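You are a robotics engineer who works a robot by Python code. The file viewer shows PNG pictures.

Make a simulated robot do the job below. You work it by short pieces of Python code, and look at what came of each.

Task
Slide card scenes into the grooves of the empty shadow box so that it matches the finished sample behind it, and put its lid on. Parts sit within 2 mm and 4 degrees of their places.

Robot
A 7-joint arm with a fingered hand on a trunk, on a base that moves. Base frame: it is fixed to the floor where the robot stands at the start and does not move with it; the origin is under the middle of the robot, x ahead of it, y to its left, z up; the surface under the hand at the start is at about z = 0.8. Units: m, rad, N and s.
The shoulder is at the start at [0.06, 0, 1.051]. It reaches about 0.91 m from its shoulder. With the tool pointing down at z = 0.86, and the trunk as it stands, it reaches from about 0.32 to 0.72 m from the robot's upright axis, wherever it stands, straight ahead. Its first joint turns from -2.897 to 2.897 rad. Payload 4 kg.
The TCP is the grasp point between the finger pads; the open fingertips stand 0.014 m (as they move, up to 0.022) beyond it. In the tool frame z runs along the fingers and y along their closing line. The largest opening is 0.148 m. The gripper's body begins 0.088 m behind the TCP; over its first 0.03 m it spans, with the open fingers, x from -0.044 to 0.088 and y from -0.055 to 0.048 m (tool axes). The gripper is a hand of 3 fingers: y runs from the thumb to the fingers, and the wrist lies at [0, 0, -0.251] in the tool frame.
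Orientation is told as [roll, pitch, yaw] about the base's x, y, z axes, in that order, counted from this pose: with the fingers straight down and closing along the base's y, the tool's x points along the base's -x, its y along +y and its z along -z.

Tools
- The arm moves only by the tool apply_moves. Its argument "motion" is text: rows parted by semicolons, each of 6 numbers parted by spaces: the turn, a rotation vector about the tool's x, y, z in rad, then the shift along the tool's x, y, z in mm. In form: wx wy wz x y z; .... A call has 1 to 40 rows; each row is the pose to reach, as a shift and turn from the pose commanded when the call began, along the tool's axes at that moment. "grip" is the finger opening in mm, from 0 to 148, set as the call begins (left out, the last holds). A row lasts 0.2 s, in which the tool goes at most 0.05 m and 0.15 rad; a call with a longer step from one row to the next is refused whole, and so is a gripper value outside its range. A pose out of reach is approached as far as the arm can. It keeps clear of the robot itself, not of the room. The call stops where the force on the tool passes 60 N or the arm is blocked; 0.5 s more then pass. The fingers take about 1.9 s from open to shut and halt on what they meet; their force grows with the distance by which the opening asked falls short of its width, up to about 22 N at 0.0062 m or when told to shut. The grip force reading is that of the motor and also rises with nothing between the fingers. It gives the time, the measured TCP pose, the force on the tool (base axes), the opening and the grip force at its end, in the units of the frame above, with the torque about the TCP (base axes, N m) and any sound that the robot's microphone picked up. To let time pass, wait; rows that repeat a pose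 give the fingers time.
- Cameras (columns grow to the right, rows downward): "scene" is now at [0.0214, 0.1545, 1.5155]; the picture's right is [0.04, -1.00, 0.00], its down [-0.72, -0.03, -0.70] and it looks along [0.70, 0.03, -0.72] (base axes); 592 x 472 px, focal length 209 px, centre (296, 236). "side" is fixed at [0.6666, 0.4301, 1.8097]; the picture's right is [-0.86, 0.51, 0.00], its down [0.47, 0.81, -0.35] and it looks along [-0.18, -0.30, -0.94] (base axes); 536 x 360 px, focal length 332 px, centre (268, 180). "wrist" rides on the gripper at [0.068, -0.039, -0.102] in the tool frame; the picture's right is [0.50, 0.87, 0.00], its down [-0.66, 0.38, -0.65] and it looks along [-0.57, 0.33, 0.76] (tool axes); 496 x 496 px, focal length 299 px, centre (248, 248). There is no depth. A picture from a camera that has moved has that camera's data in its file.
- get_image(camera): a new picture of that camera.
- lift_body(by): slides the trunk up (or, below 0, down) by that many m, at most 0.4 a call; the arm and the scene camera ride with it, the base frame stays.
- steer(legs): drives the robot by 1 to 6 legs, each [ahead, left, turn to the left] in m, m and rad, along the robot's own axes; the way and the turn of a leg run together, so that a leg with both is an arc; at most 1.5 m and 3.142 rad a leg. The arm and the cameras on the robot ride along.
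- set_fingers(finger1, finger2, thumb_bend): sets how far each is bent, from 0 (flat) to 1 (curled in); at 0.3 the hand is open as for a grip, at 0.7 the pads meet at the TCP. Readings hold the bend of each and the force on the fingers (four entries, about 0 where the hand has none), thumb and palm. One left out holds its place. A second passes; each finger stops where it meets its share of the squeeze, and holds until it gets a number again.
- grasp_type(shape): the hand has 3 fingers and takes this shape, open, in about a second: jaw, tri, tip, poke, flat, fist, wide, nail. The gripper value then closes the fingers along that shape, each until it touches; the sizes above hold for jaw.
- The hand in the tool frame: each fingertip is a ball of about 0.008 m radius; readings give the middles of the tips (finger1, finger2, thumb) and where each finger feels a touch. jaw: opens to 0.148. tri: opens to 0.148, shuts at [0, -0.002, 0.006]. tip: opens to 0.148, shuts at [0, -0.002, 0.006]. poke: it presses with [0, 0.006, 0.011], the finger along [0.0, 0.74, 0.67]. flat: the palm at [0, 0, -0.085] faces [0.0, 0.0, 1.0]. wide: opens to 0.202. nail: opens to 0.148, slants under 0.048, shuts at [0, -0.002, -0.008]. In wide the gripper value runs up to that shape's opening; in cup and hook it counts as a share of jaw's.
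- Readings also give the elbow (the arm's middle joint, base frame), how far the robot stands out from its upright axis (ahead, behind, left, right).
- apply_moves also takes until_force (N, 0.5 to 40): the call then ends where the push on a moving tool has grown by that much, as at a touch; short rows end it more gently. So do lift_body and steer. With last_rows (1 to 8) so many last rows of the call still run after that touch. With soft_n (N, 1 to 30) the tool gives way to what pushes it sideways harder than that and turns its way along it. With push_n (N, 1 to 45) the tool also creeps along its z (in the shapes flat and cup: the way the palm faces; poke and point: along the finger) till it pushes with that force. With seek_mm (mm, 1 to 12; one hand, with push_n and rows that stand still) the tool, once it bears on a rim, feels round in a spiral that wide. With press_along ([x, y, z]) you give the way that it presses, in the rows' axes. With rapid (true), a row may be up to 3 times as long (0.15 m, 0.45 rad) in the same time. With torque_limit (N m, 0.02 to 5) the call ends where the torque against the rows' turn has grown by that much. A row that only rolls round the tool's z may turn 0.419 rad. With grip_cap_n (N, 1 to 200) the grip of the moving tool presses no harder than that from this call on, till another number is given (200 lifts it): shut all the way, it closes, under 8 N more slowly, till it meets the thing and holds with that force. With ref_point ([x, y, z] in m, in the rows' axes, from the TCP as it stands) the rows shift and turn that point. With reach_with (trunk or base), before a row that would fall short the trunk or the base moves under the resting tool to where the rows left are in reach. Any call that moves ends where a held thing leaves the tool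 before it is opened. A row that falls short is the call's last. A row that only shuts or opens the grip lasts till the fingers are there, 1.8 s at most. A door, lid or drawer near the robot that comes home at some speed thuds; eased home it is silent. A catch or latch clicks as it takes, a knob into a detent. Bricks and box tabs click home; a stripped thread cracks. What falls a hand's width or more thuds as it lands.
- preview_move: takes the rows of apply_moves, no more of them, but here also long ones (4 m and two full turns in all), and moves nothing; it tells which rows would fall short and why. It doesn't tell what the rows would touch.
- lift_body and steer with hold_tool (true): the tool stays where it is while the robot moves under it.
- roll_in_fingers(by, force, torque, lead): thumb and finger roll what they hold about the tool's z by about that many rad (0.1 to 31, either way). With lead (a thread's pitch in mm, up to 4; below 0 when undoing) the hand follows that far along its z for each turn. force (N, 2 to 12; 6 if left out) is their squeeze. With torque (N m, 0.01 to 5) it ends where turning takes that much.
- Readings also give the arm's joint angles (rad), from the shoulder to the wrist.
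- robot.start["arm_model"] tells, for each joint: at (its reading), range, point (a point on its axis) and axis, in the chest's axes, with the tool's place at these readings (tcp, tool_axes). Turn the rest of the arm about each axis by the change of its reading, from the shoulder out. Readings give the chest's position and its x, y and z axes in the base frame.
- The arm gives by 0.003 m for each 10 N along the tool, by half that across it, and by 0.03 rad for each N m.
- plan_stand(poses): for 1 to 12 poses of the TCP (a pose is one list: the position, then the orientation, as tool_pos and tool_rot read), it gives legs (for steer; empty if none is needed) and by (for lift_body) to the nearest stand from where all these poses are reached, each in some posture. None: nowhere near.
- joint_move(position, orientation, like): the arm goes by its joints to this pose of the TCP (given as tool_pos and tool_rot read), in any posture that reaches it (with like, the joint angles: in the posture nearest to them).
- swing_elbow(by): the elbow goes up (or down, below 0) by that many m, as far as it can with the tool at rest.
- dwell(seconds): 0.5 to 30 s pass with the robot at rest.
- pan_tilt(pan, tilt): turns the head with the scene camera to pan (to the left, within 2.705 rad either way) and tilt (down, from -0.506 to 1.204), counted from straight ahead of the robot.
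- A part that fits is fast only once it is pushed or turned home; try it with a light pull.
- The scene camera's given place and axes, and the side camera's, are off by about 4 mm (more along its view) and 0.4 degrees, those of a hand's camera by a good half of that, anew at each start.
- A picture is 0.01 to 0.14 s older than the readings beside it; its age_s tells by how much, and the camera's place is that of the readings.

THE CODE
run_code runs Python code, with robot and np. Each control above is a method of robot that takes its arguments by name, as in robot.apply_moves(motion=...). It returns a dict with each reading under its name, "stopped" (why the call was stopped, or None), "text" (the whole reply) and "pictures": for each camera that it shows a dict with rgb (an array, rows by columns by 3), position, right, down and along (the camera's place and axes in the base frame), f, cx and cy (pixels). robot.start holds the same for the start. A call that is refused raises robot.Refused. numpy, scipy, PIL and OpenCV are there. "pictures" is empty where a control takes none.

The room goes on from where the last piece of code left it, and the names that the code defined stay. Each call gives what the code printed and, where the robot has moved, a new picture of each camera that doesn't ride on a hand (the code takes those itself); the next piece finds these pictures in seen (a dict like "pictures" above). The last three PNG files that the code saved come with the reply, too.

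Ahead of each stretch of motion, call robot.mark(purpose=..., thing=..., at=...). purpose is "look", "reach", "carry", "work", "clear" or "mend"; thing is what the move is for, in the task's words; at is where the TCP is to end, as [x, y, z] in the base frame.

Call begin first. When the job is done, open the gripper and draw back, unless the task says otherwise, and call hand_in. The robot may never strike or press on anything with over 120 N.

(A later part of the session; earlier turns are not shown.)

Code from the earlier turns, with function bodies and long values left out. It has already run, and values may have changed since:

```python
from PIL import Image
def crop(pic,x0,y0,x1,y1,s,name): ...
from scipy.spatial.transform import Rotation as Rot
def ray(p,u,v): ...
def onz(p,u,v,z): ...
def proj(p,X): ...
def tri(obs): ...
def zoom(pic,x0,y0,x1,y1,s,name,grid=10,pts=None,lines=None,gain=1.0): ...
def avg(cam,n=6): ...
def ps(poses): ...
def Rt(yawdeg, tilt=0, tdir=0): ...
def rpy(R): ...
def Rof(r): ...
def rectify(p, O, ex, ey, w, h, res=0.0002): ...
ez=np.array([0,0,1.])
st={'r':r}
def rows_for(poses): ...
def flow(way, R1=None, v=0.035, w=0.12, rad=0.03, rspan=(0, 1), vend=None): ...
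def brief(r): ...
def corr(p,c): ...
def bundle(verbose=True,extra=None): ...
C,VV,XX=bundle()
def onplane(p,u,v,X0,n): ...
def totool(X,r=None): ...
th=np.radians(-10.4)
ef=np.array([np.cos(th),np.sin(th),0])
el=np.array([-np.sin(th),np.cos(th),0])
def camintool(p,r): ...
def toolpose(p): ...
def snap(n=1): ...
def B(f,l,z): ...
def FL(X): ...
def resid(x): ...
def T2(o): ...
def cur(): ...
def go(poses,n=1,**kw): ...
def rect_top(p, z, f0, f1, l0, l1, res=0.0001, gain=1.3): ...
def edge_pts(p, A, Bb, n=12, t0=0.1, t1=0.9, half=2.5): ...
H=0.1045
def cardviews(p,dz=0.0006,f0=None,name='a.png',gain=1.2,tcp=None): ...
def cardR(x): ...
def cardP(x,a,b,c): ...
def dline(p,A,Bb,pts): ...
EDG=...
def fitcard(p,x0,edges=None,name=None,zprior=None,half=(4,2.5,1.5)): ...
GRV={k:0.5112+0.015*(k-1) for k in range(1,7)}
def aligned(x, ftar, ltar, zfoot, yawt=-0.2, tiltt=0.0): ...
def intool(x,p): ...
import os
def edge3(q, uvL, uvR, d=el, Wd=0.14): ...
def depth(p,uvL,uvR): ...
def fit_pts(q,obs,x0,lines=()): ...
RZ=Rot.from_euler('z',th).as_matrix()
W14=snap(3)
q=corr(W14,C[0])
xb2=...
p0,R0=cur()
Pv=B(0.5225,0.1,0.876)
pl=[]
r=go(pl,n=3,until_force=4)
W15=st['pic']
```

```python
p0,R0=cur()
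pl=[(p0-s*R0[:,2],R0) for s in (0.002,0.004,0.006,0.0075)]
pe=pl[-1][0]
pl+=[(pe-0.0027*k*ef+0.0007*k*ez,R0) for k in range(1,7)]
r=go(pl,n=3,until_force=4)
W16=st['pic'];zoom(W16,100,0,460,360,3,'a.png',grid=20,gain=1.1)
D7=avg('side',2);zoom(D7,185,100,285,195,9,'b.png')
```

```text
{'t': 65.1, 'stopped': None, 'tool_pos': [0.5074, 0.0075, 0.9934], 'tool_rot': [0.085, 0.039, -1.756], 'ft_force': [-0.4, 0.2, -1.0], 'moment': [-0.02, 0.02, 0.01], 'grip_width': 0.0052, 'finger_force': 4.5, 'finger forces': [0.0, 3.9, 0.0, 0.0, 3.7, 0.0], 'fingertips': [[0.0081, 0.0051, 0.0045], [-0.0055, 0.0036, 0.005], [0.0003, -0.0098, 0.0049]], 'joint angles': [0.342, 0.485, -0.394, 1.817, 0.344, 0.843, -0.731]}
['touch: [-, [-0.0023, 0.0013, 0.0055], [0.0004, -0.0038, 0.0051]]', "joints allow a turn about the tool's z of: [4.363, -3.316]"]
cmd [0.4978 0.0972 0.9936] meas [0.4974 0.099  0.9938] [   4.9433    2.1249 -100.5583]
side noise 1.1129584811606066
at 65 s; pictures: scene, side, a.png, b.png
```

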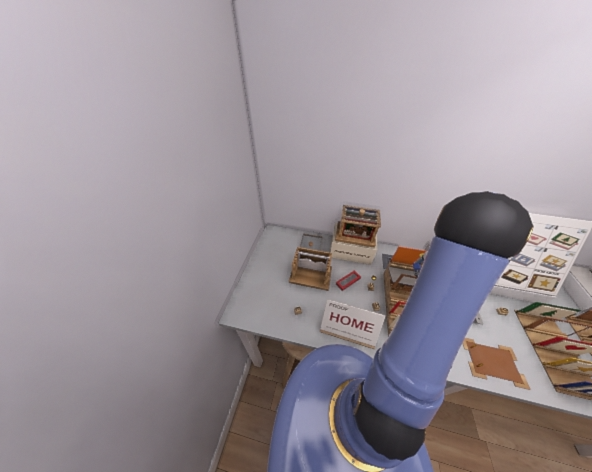

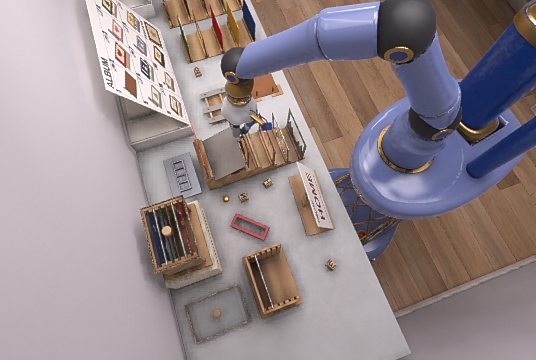

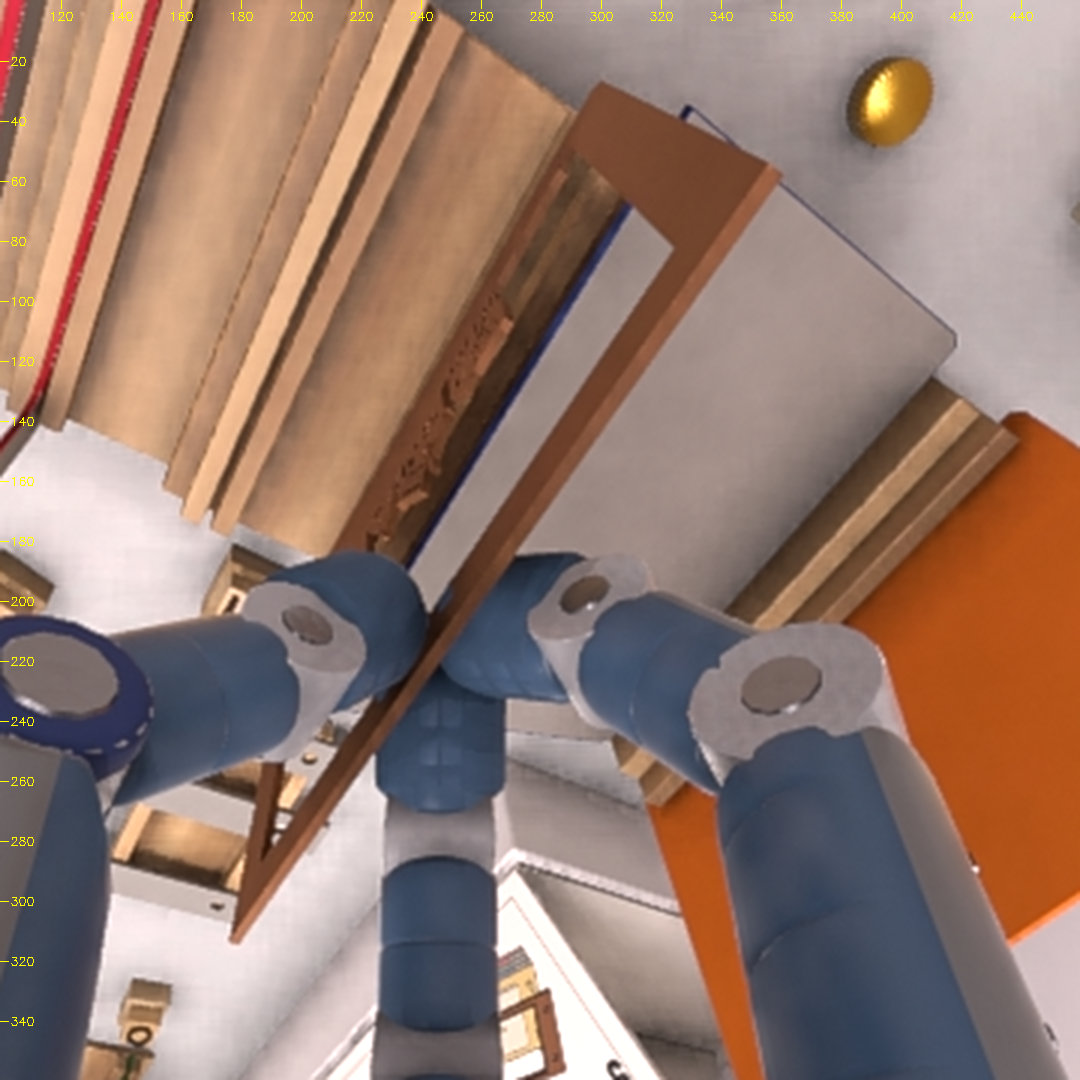

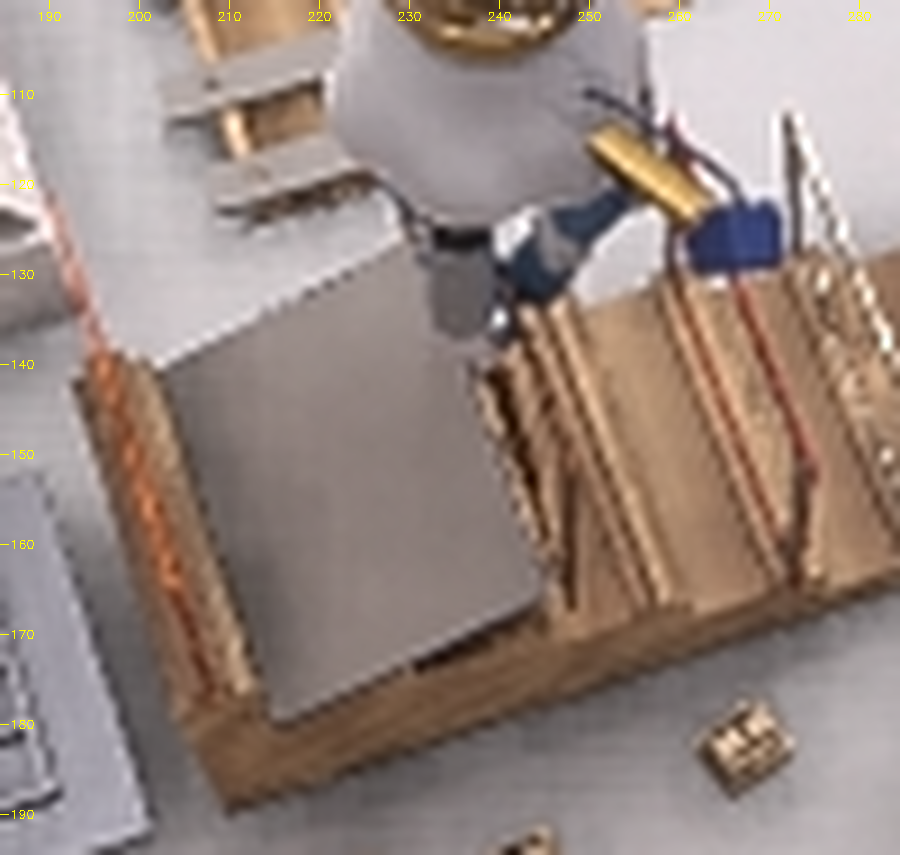

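```python
q=corr(W16,C[0]);p0,R0=toolpose(W16)
x0=np.r_[FL(p0+R0@np.array([0.0011,-0.0031,0.001])),np.radians([0.3,-4.5,1.2])]
EB={'topbackL':EDG['topbackL'],'topbackR':EDG['topbackR'],'left':((-.001,.07,0),(-.001,.07,-H),0.15,0.85),'right':((-.001,-.07,0),(-.001,-.07,-H),0.05,0.4),'bottom':((-.001,.07,-H),(-.001,-.07,-H),0.06,0.7)}
xb3=fitcard(W16,x0,edges=EB,name='a.png',zprior=0.0005,half=(3,2,1.5))
def rel(x,p):
    p0,R0=toolpose(p);return R0.T@(B(*x[:3])-p0),R0.T@cardR(x)
def tool_for(rl,f,l,zfoot,yawt=-0.2):
    Rc=cardR([0,0,0,np.radians(yawt),0,0]);R=Rc@rl[1].T
    return B(f,l,zfoot+H)-R@rl[0],R
rl=rel(xb3,W16);print(rl[0]*1000)
pT,RT=tool_for(rl,GRV[3]-0.0005,0.4903,0.940);print(FL(pT),np.degrees(rpy(RT)))
```

```text
card top [0.4948 0.1007 0.9921] yaw,tilt,roll [-1.0011 -3.158   0.6481] sd [0.111  0.0974 0.262  0.0513 0.0795 0.0914] {'topbackL': 0.05, 'topbackR': 0.09, 'left': 0.15, 'right': 0.35, 'bottom': 0.79}
 foot L [0.5017 0.1717 0.8886] foot R [0.4994 0.0318 0.887 ]
[ 1.5129 -2.553   1.8578]
[0.5432 0.4888 1.0464] [  1.7751   1.52   -99.8759]
at 65 s; pictures: a.png
```

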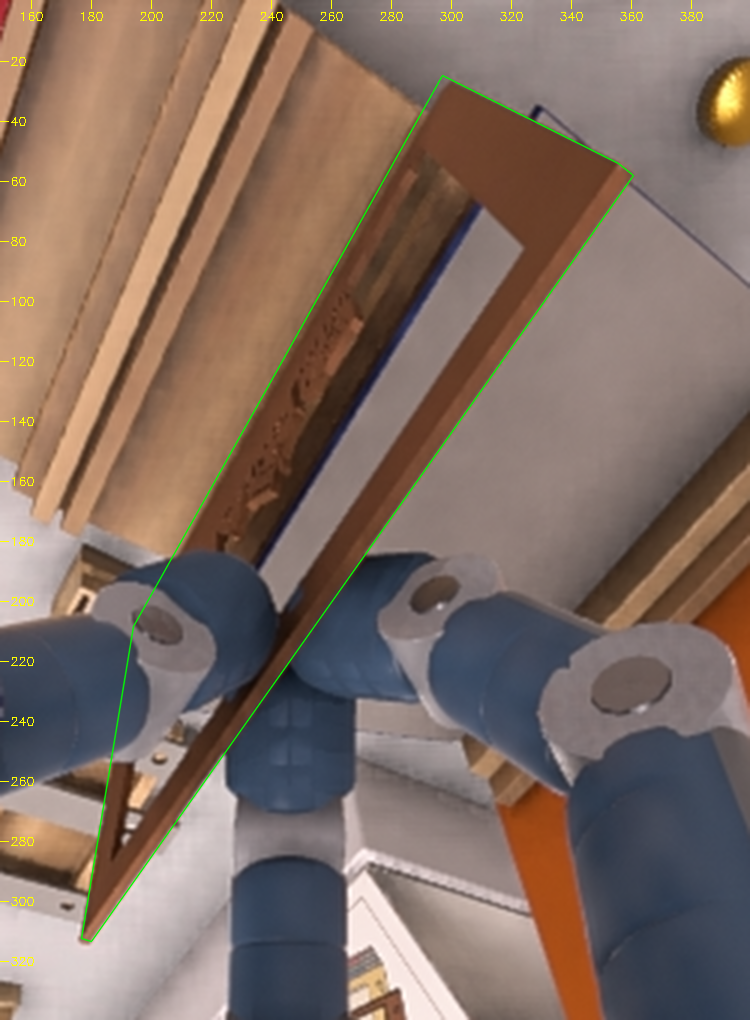

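```python
xb3=fit_pts(corr(W16,C[0]),[((.001,.07,0),(360.3,58)),((.001,-.07,0),(179,314.7)),((-.001,.07,-H+0.002),(300,26.5))],xb3,
  lines=[((-.001,.07,0),(-.001,.07,-H),[(329,40.5)])])
rl=rel(xb3,W16)
pT,RT=tool_for(rl,GRV[3]-0.0005,0.4903,0.940);print(FL(pT),np.degrees(rpy(RT)))
p0,R0=cur()
pl=flow([p0+0.055*ez-0.004*ef,B(0.497,0.25,1.052),pT],RT,v=0.022,rad=0.05,rspan=(0.15,0.9))
print(len(pl))
r=go(pl,n=4)
W17=st['pic'];w=corr(W17,C[0])
def boxview(p,name='a.png'):
    w=corr(p,C[0]);Image.fromarray(np.vstack([rect_top(w,0.922,0.49,0.605,0.545,0.578),rect_top(w,0.922,0.49,0.605,0.408,0.461)])).save(name)
boxview(W17)
def guess(rl,p):
    p0,R0=toolpose(p);Rc=R0@rl[1];e=Rot.from_matrix(Rc).as_euler('ZYX')
    return np.r_[FL(p0+R0@rl[0]),e[0]-th,e[1],e[2]]
x17=fitcard(W17,guess(rl,W17),edges=EB,name='b.png',zprior=0.0005,half=(3,2,1.5))
```

```text
top [0.4942 0.1005 0.9933] [-0.9326 -4.2268  0.7942] [ 0.1 -0.1 -0.  -0.   0.  -0.1  0.2]
   topL [0.4953 0.1705 0.9943]
   topR [0.4931 0.0306 0.9923]
   footL [0.503  0.1718 0.89  ]
   footR [0.5009 0.0319 0.8881]
[0.5437 0.4889 1.0451] [  0.7053   1.382  -99.9847]
22
{'t': 69.9, 'stopped': None, 'tool_pos': [0.6238, 0.3842, 1.0451], 'tool_rot': [0.008, 0.023, -1.747], 'ft_force': [-0.1, -0.5, 0.1], 'moment': [0.01, -0.01, 0.0], 'grip_width': 0.0052, 'finger_force': 3.7, 'finger forces': [0.0, 3.9, 0.0, 0.0, 3.4, 0.0], 'fingertips': [[0.0081, 0.0051, 0.0045], [-0.0054, 0.0042, 0.005], [0.0003, -0.0098, 0.0049]], 'joint angles': [-0.389, 0.539, -0.26, 1.517, 0.171, 1.091, 0.262]}
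['touch: [-, [-0.002, 0.0014, 0.0054], [0.0003, -0.0041, 0.0052]]', "joints allow a turn about the tool's z of: [3.316, -4.014]"]
cmd [0.5437 0.4889 1.0451] meas [0.5446 0.4902 1.0455] [   0.4881    1.3188 -100.1247]
card top [0.5419 0.4915 1.045 ] yaw,tilt,roll [-0.5648 -0.635  -0.1092] sd [0.093  0.0853 0.2765 0.0449 0.0536 0.0816] {'topbackL': 0.17, 'topbackR': 0.16, 'left': 0.13, 'right': 0.4, 'bottom': 0.34}
 foot L [0.5438 0.5613 0.9403] foot R [0.5424 0.4213 0.9406]
at 70 s; pictures: scene, side, a.png, b.png
```

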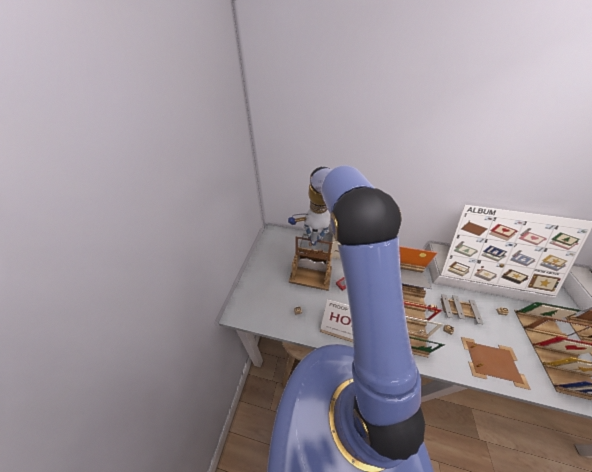

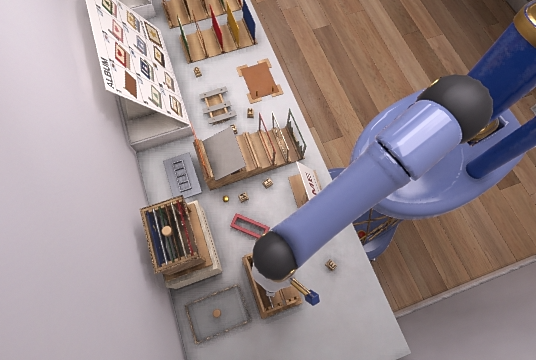

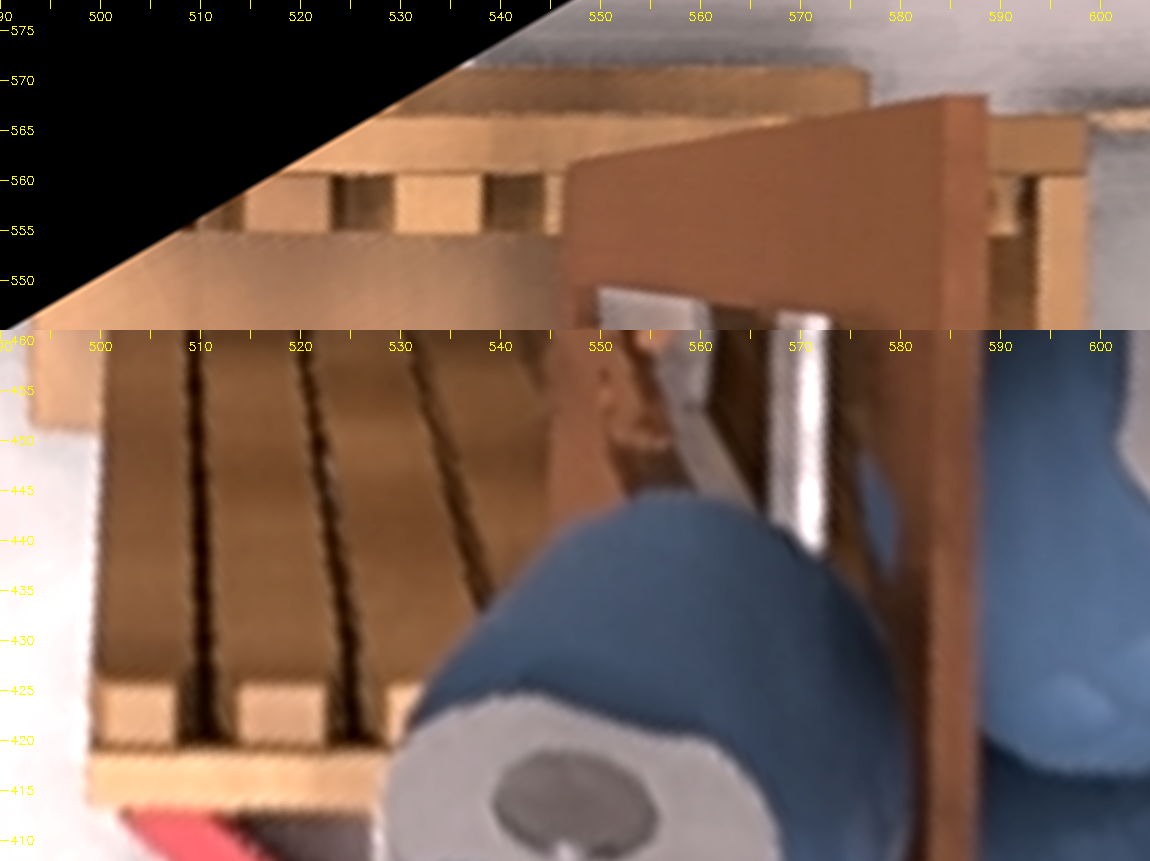

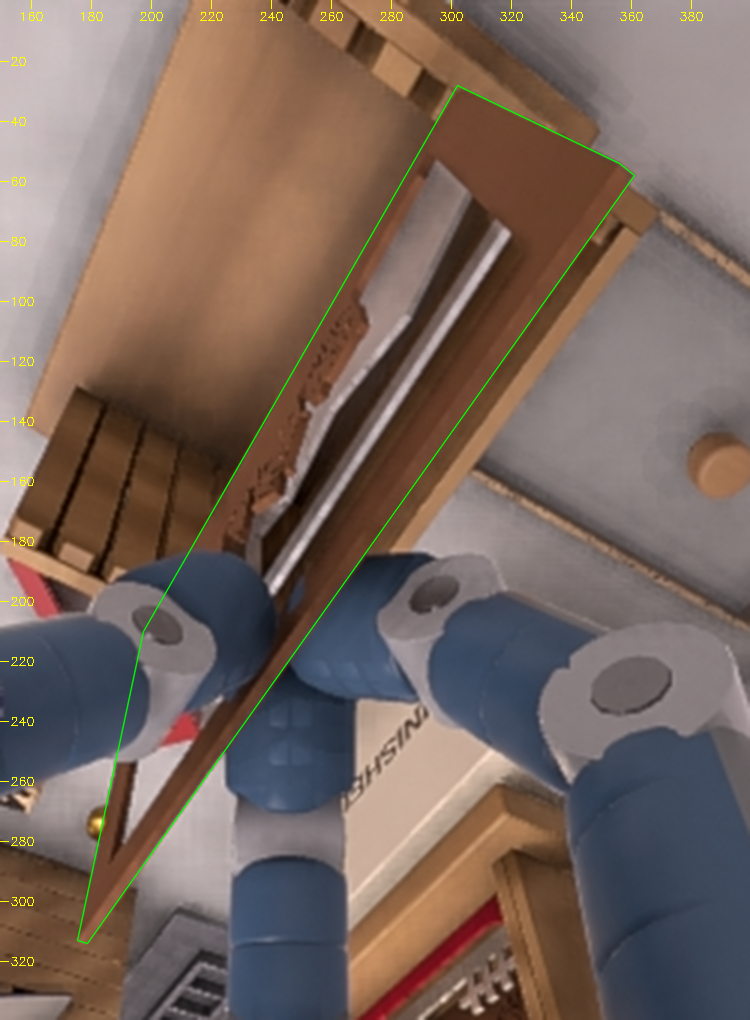

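```python
pT,RT=aligned(x17,0.54105,0.48985,0.9262,yawt=-0.25)
print(FL(pT),np.degrees(rpy(RT)))
r=go(flow([pT],RT,v=0.007),n=3)
W18=st['pic'];boxview(W18)
rl=rel(x17,W17)
x18=fitcard(W18,guess(rl,W18),edges=EB,zprior=0.0005,half=(2,1.5))
```

```text
[0.5428 0.4873 1.0308] [  0.072    1.5019 -99.6852]
{'t': 71.0, 'stopped': None, 'tool_pos': [0.6223, 0.3819, 1.0282], 'tool_rot': [-0.001, 0.022, -1.739], 'ft_force': [-0.3, 0.4, 0.3], 'moment': [-0.01, -0.01, -0.01], 'grip_width': 0.0052, 'finger_force': 3.6, 'finger forces': [0.0, 3.8, 0.0, 0.1, 3.4, 0.1], 'fingertips': [[0.0081, 0.0051, 0.0045], [-0.0054, 0.0042, 0.005], [0.0003, -0.0098, 0.0049]], 'joint angles': [-0.379, 0.557, -0.255, 1.538, 0.176, 1.061, 0.244]}
['touch: [-, [-0.0023, 0.0016, 0.0046], [-0.0001, -0.004, 0.0055]]', "joints allow a turn about the tool's z of: [3.316, -4.014]"]
cmd [0.5428 0.4873 1.0308] meas [0.5435 0.4883 1.0294] [  0.0404   1.16   -99.6454]
card top [0.5405 0.4895 1.031 ] yaw,tilt,roll [ 0.2402 -0.3503  0.9134] sd [0.1188 0.1422 0.3456 0.0677 0.0601 0.1545] {'topbackL': 0.79, 'topbackR': 0.19, 'left': 0.7, 'right': 0.71, 'bottom': 0.17}
 foot L [0.5408 0.5612 0.9276] foot R [0.5414 0.4212 0.9254]
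at 71 s; pictures: scene, side, a.png
```

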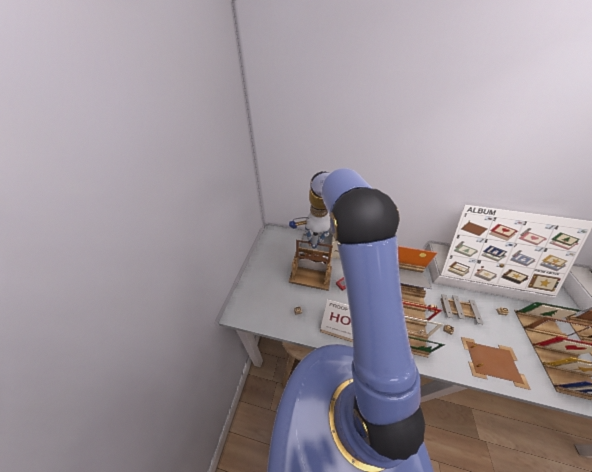

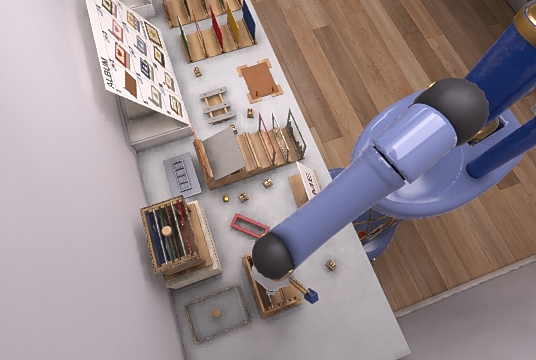

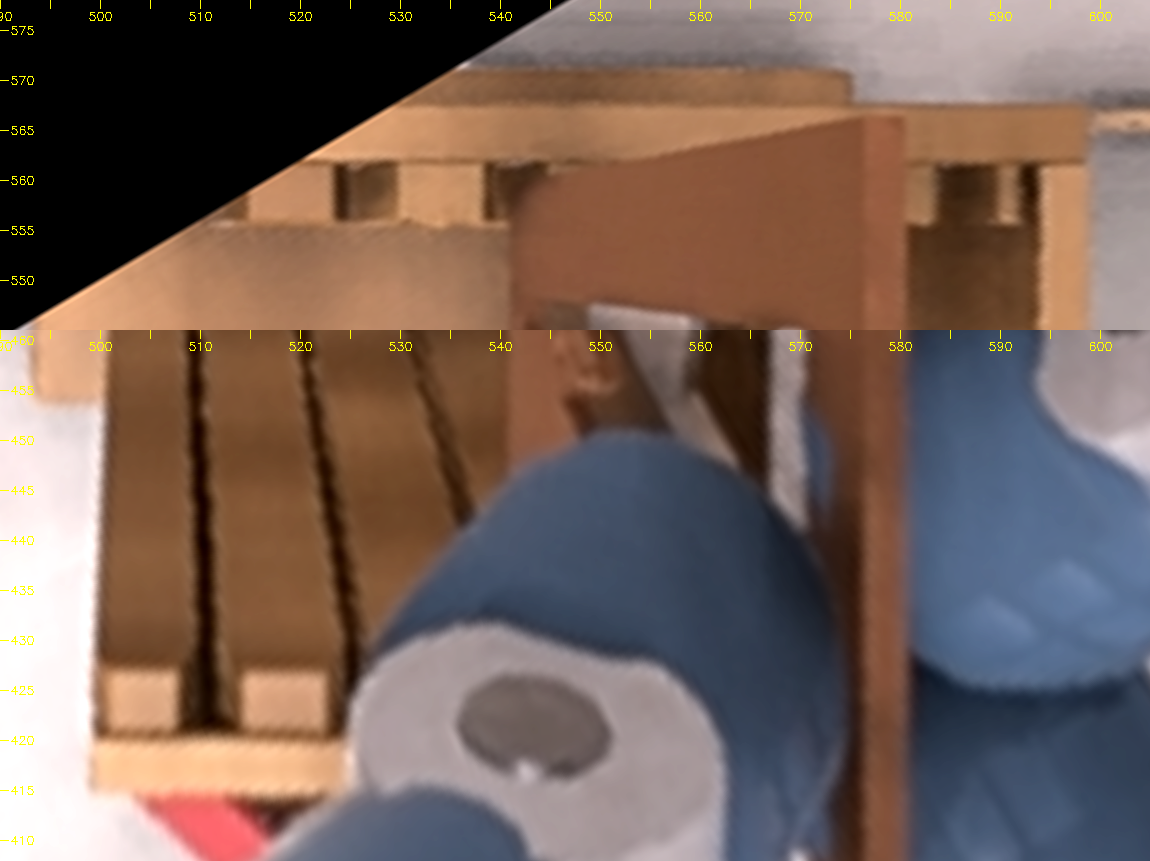

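```python
g=guess(rl,W18);print(g[:3],np.degrees(g[3:]),FL(cardP(g,0,.07,-H)),FL(cardP(g,0,-.07,-H)))
zoom(W17,285,15,375,75,7,'a.png',gain=1.4);zoom(W18,285,15,375,75,7,'b.png',gain=1.4)
zoom(W17,150,270,240,330,7,'c.png',gain=1.2);zoom(W18,150,270,240,330,7,'d.png',gain=1.2)
L=lambda n:np.array(Image.open(n))
Image.fromarray(np.vstack([np.hstack([L('a.png'),L('b.png')]),np.hstack([L('c.png'),L('d.png')])])).save('e.png')
for n in 'abcd':os.remove(n+'.png')
```

```text
[0.5409 0.4902 1.0297] [-0.0747 -0.1898 -0.2745] [0.5413 0.5597 0.9248] [0.5411 0.4197 0.9255]
at 71 s; pictures: e.png
```

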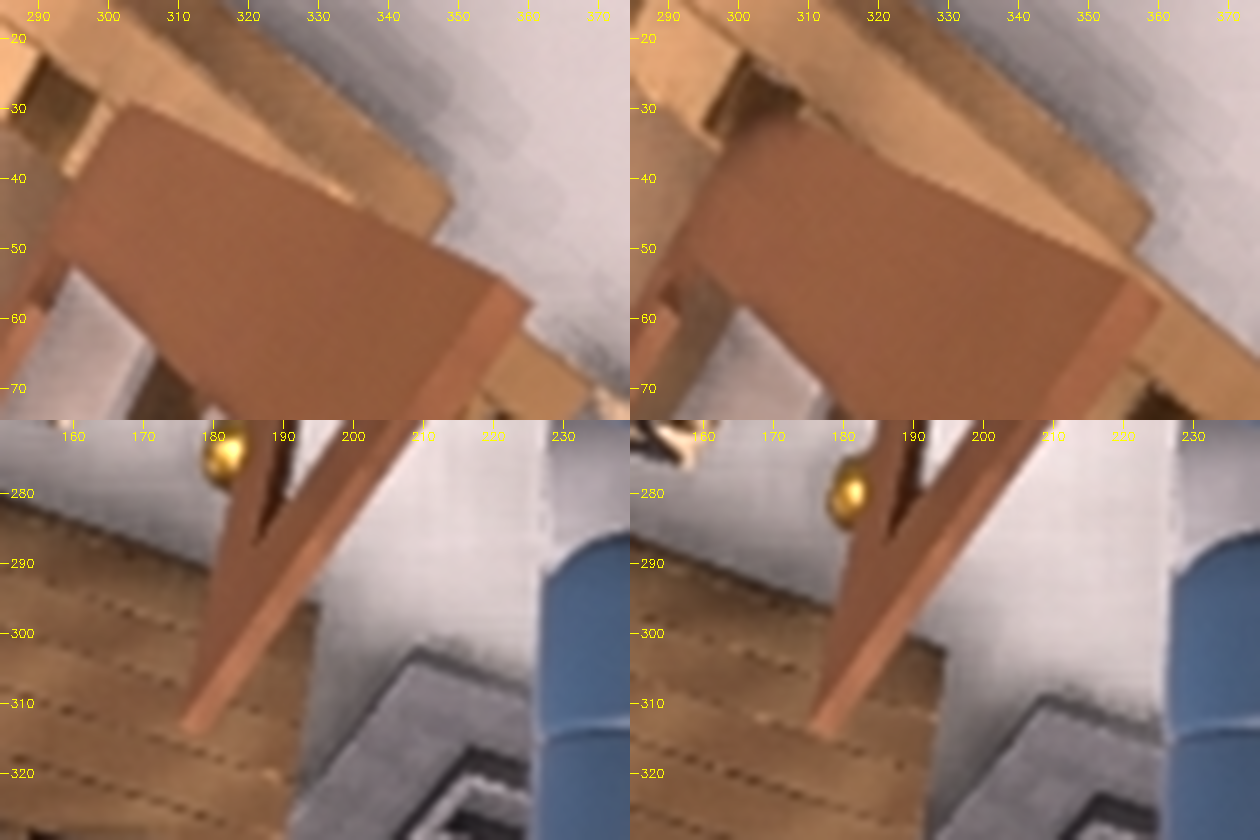

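```python
def slide(df,dl,trav,uf=2.5):
    p0,R0=cur();p1=p0+df*ef+dl*el
    pl=[(p1-0.0005*ez,R0),(p1-0.002*ez,R0)]+[(p1-(0.002+(trav-0.002)*k/21)*ez,R0) for k in range(1,22)]
    return go(pl,until_force=uf,n=3)
p0,R0=cur()
robot.mark(purpose="work",thing="brown card scene",at=(p0-0.1055*ez).tolist())
r=slide(0.0001,0.0012,0.1055)
zoom(st['pic'],0,0,496,400,2,'a.png',grid=20)
```

```text
{'t': 76.1, 'stopped': None, 'tool_pos': [0.6228, 0.3831, 0.9241], 'tool_rot': [-0.001, 0.022, -1.739], 'ft_force': [0.6, 0.6, 0.0], 'moment': [-0.02, 0.01, 0.02], 'grip_width': 0.0051, 'finger_force': 3.8, 'finger forces': [0.1, 4.1, 0.0, 0.0, 3.6, 0.1], 'fingertips': [[0.0081, 0.0051, 0.0045], [-0.0054, 0.0042, 0.005], [0.0003, -0.0098, 0.0049]], 'joint angles': [-0.372, 0.717, -0.239, 1.625, 0.243, 0.819, 0.19]}
['touch: [-, [-0.002, 0.0007, 0.005], [-0.0001, -0.004, 0.0052]]', "joints allow a turn about the tool's z of: [3.316, -4.014]"]
cmd [0.5429 0.4885 0.9253] meas [0.543  0.4889 0.9243] [ -0.007    1.2715 -99.5884]
at 76 s; pictures: scene, side, a.png
```

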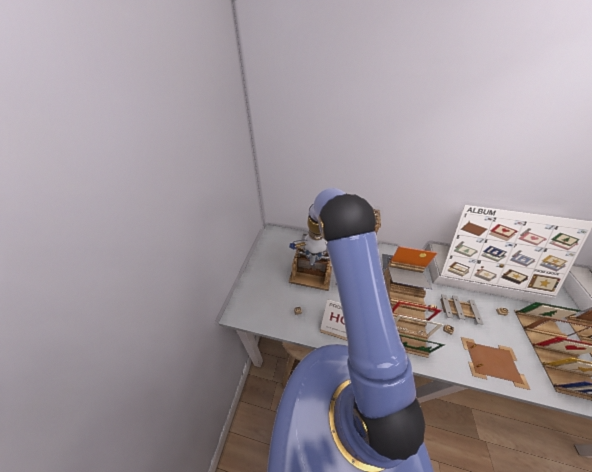

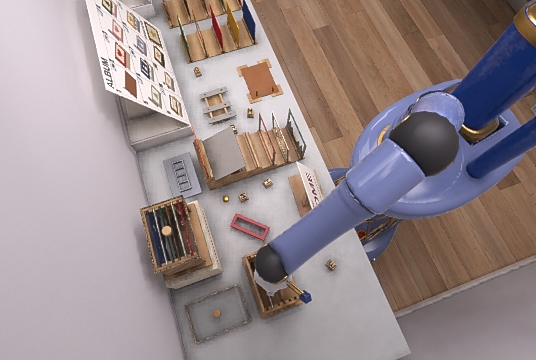

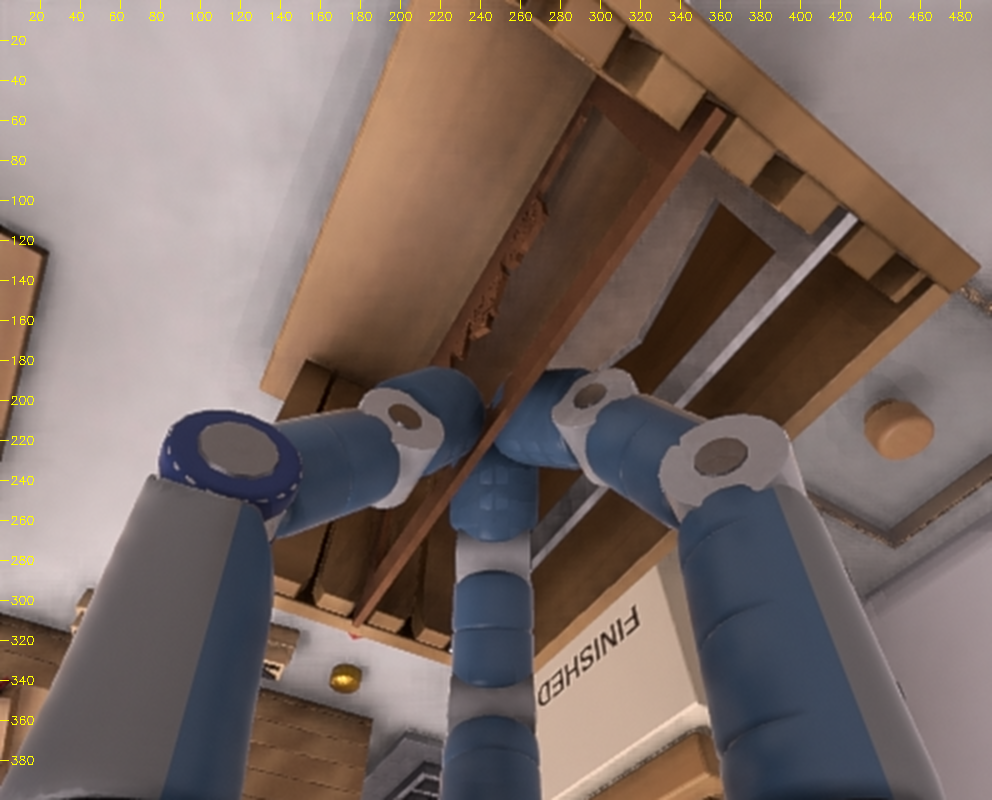

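```python
def release(thing,up=0.03,grip=14):
    p0,R0=cur()
    robot.mark(purpose="clear",thing=thing,at=(p0+up*ez).tolist())
    return go([(p0,R0)]*2+[(p0+a*up*ez,R0) for a in (0.1,0.45,1.0)],grip=grip,n=2)
r=release("brown card scene");boxview(st['pic'],'b.png')
Rb=Rt(-100.4,27,-10.4)
def tcp_for_thumb(f,z,R,l=0.1055,r_=0.026): return B(f,l,z)-R@np.array([0,-r_,0.006])
Hv=tcp_for_thumb(0.488,0.940,Rb);print(FL(Hv))
robot.mark(purpose="mend",thing="blue card scene",at=tcp_for_thumb(0.513,0.909,Rb).tolist())
pl=flow([B(0.535,0.42,1.01),B(0.50,0.14,1.02),Hv],Rb,v=0.035,rad=0.05,rspan=(0.05,0.8))
print(len(pl),robot.preview_move(motion=rows_for(pl))['text'])
r=go(pl,grip=36,n=3)
W19=st['pic'];zoom(W19,0,0,496,400,2,'a.png',grid=20)
```

```text
{'t': 78.3, 'stopped': None, 'tool_pos': [0.622, 0.3809, 0.9558], 'tool_rot': [0.002, 0.023, -1.739], 'ft_force': [-0.5, -0.7, -0.6], 'moment': [-0.03, 0.03, 0.01], 'grip_width': 0.0138, 'finger_force': 0.1, 'finger forces': [0.1, 0.0, 0.0, 0.0, 0.0, 0.0], 'fingertips': [[0.0124, 0.0065, 0.0059], [-0.012, 0.0085, 0.0065], [-0.0003, -0.0142, 0.0061]], 'joint angles': [-0.379, 0.661, -0.251, 1.616, 0.225, 0.883, 0.204]}
["joints allow a turn about the tool's z of: [3.316, -4.014]"]
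cmd [0.5429 0.4885 0.9553] meas [0.5429 0.4876 0.9559] [  0.1163   1.2462 -99.5221]
[0.5084 0.1055 0.9571]
15 every row is in reach
fingertips at the last pose, as now bent (base frame): [[0.53, 0.023, 0.955], [0.527, -0.002, 0.955], [0.51, 0.014, 0.945]]
{'t': 81.8, 'stopped': None, 'tool_pos': [0.5196, 0.0134, 0.9566], 'tool_rot': [0.468, -0.001, -1.754], 'ft_force': [-0.3, -0.5, 0.3], 'moment': [0.02, -0.01, 0.02], 'grip_width': 0.0363, 'finger_force': 0.0, 'finger forces': [0.0, 0.0, 0.0, 0.1, 0.0, 0.0], 'fingertips': [[0.0221, 0.0128, 0.006], [-0.0234, 0.0132, 0.0063], [0.0008, -0.0264, 0.0057]], 'joint angles': [0.7, 0.408, -0.014, 2.162, 0.986, 0.283, -1.447]}
["joints allow a turn about the tool's z of: [4.712, -3.665]"]
cmd [0.5084 0.1055 0.9571] meas [0.5082 0.1065 0.9563] [  26.7272   -0.0556 -100.533 ]
at 82 s; pictures: scene, side, b.png, a.png
```

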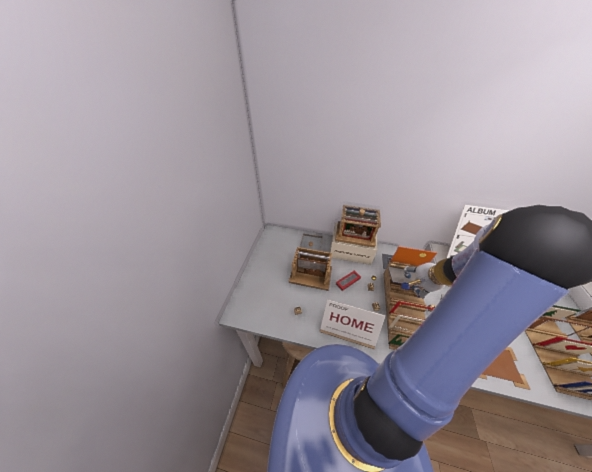

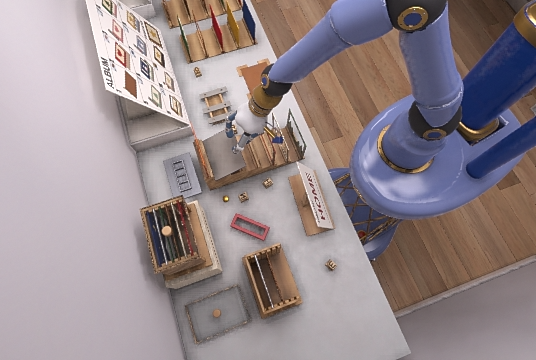

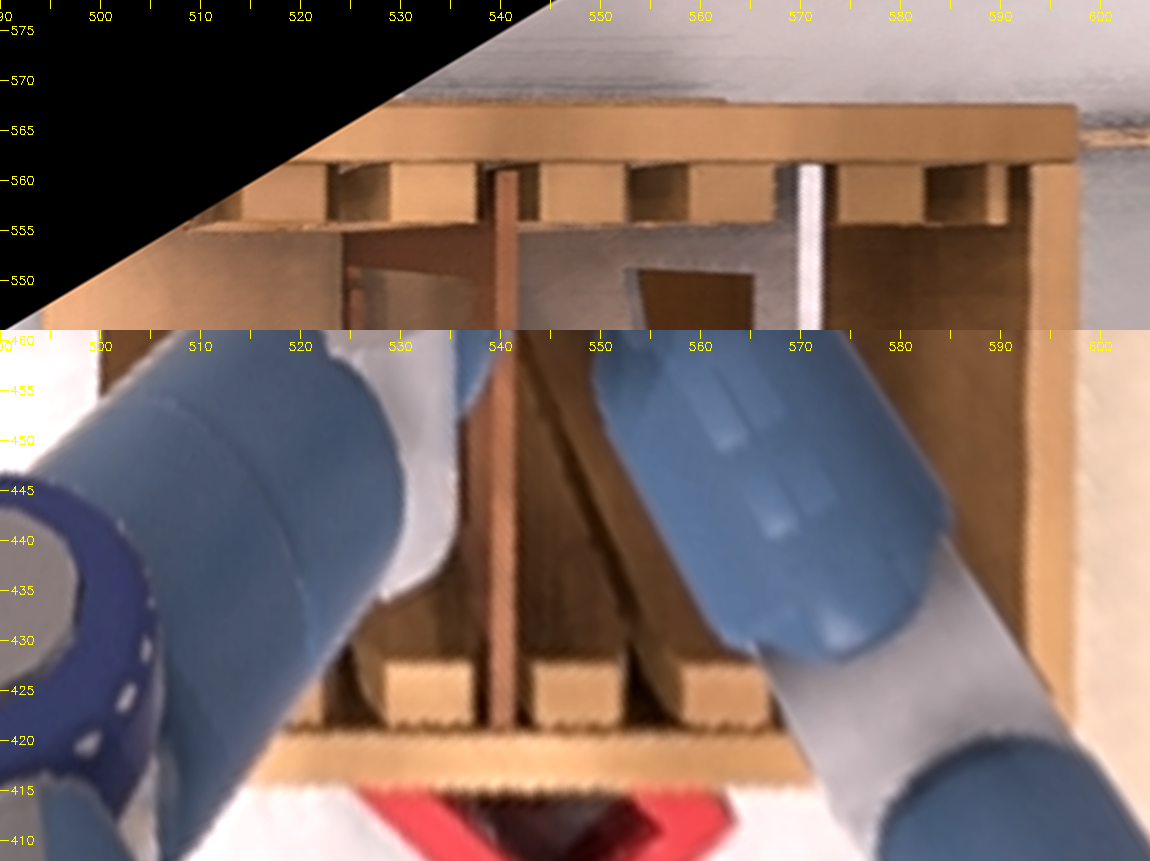

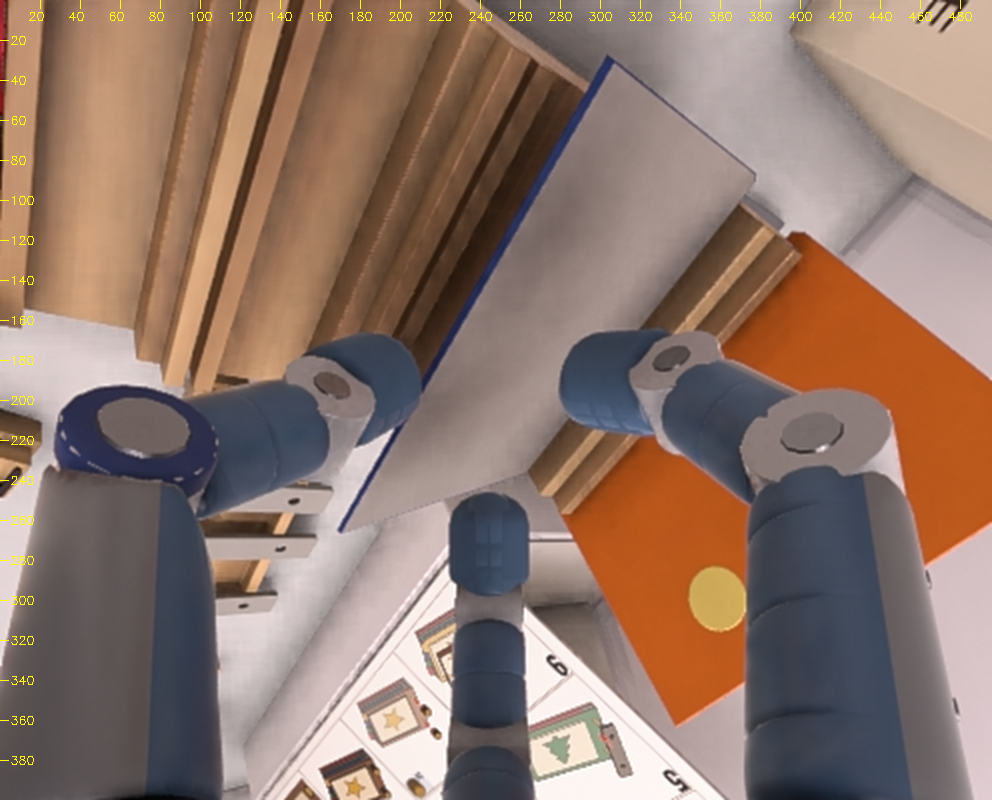

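```python
zoom(W19,285,10,395,110,7,'a.png',gain=1.2);zoom(W19,155,215,275,285,7,'b.png',gain=1.1)
q=corr(W19,C[0]);print(FL(toolpose(W19)[0]))
xl=fit_pts(q,[((.001,.07,0),(307.3,31.3)),((.001,-.07,0),(171.7,266)),((.001,.07,-H+0.002),(378,87.5)),((.001,-.07,-H+0.002),(263,236.5))],[0.51,0.105,0.92,0,-1.2,0])
print('red top',FL((XX['redL']+XX['redR'])/2))
```

```text
[0.5077 0.1059 0.9561]
top [0.5115 0.1047 0.9184] [  0.288  -70.5262  -0.489 ] [-0.1  0.   0.4 -0.   0.4  0.  -0.8  0. ]
   topL [0.5117 0.1747 0.9182]
   topR [0.5113 0.0347 0.9186]
   footL [0.6102 0.1743 0.8834]
   footR [0.6098 0.0343 0.8838]
red top [0.4181 0.101  0.9396]
at 82 s; pictures: a.png, b.png
```

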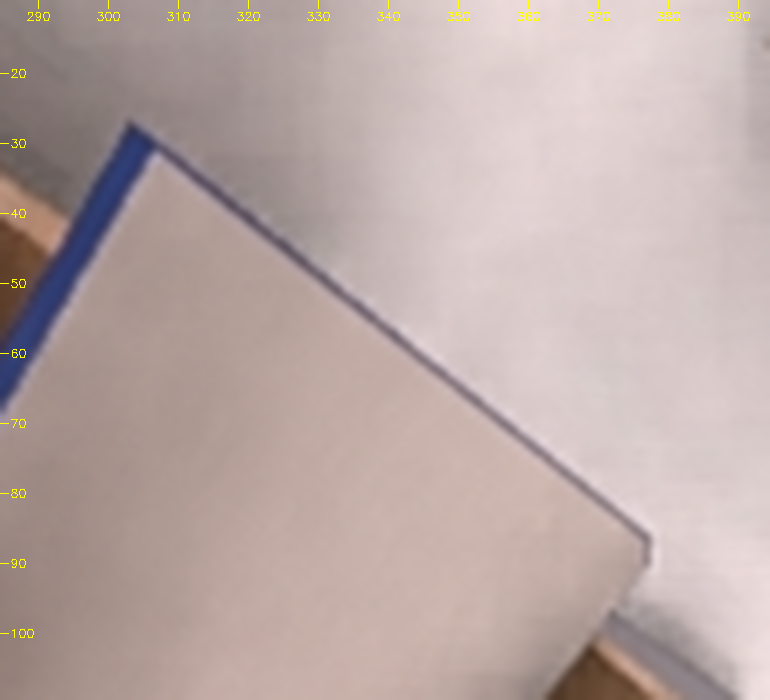

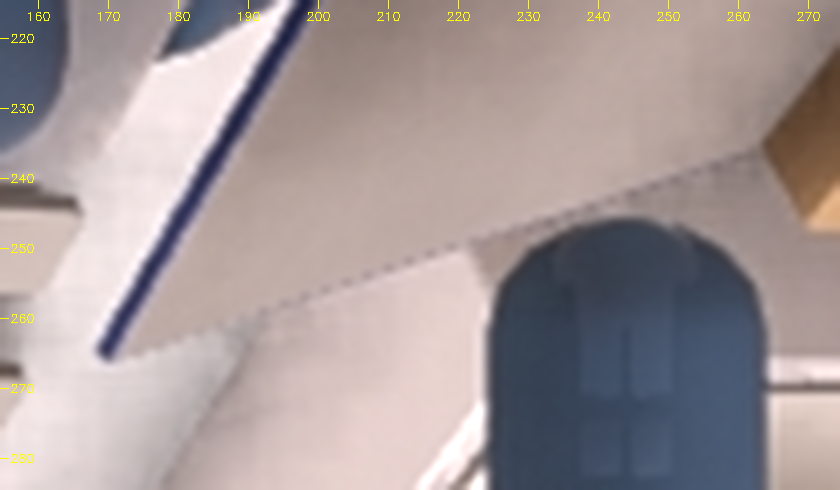

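```python
off=FL(cur()[0]-toolpose(W19)[0]);print(off)
def TT(f,z): return tcp_for_thumb(f+off[0],z+off[2],Rb,l=0.1047+off[1],r_=0.0264)
def arc(phi,rho):
    a=np.radians(phi);return 0.609-rho*np.cos(a)-0.009*np.sin(a),0.884+rho*np.sin(a)-0.009*np.cos(a)
th_path=[(0.489,0.933),(0.492,0.922),(0.497,0.912),(0.505,0.9065),(0.512,0.9035),(0.5148,0.9035)]+[arc(p,0.096) for p in (19,22,26,30.5,35,39.5,44,48,51,53)]
print(np.round(th_path,4))
pl=[(TT(f,z),Rb) for f,z in th_path]
print(robot.preview_move(motion=rows_for(pl))['text'])
r=go(pl,n=3,until_force=4)
W20=st['pic'];zoom(W20,100,0,460,360,3,'a.png',grid=20,gain=1.1)
```

```text
[ 0.0007 -0.0004  0.0011]
[[0.489  0.933 ]
 [0.492  0.922 ]
 [0.497  0.912 ]
 [0.505  0.9065]
 [0.512  0.9035]
 [0.5148 0.9035]
 [0.5153 0.9067]
 [0.5166 0.9116]
 [0.5188 0.918 ]
 [0.5217 0.925 ]
 [0.5252 0.9317]
 [0.5292 0.9381]
 [0.5337 0.9442]
 [0.5381 0.9493]
 [0.5416 0.9529]
 [0.544  0.9553]]
every row is in reach
fingertips at the last pose, as now bent (base frame): [[0.593, 0.02, 0.974], [0.585, -0.024, 0.974], [0.555, 0.005, 0.956]]
{'t': 86.7, 'stopped': None, 'tool_pos': [0.5755, 0.0005, 0.9737], 'tool_rot': [0.468, -0.003, -1.754], 'ft_force': [0.8, 0.0, 0.2], 'moment': [-0.04, 0.05, -0.01], 'grip_width': 0.0363, 'finger_force': 0.0, 'finger forces': [0.0, 0.0, 0.0, 0.0, 0.1, 0.0], 'fingertips': [[0.0221, 0.0128, 0.006], [-0.0234, 0.0132, 0.0063], [0.0008, -0.0264, 0.0057]], 'joint angles': [0.499, 0.485, -0.18, 1.962, 0.824, 0.389, -1.182]}
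["joints allow a turn about the tool's z of: [4.538, -3.491]"]
cmd [0.5656 0.1043 0.9737] meas [0.5661 0.1039 0.9733] [  26.7465   -0.0046 -100.3693]
at 87 s; pictures: scene, side, a.png
```

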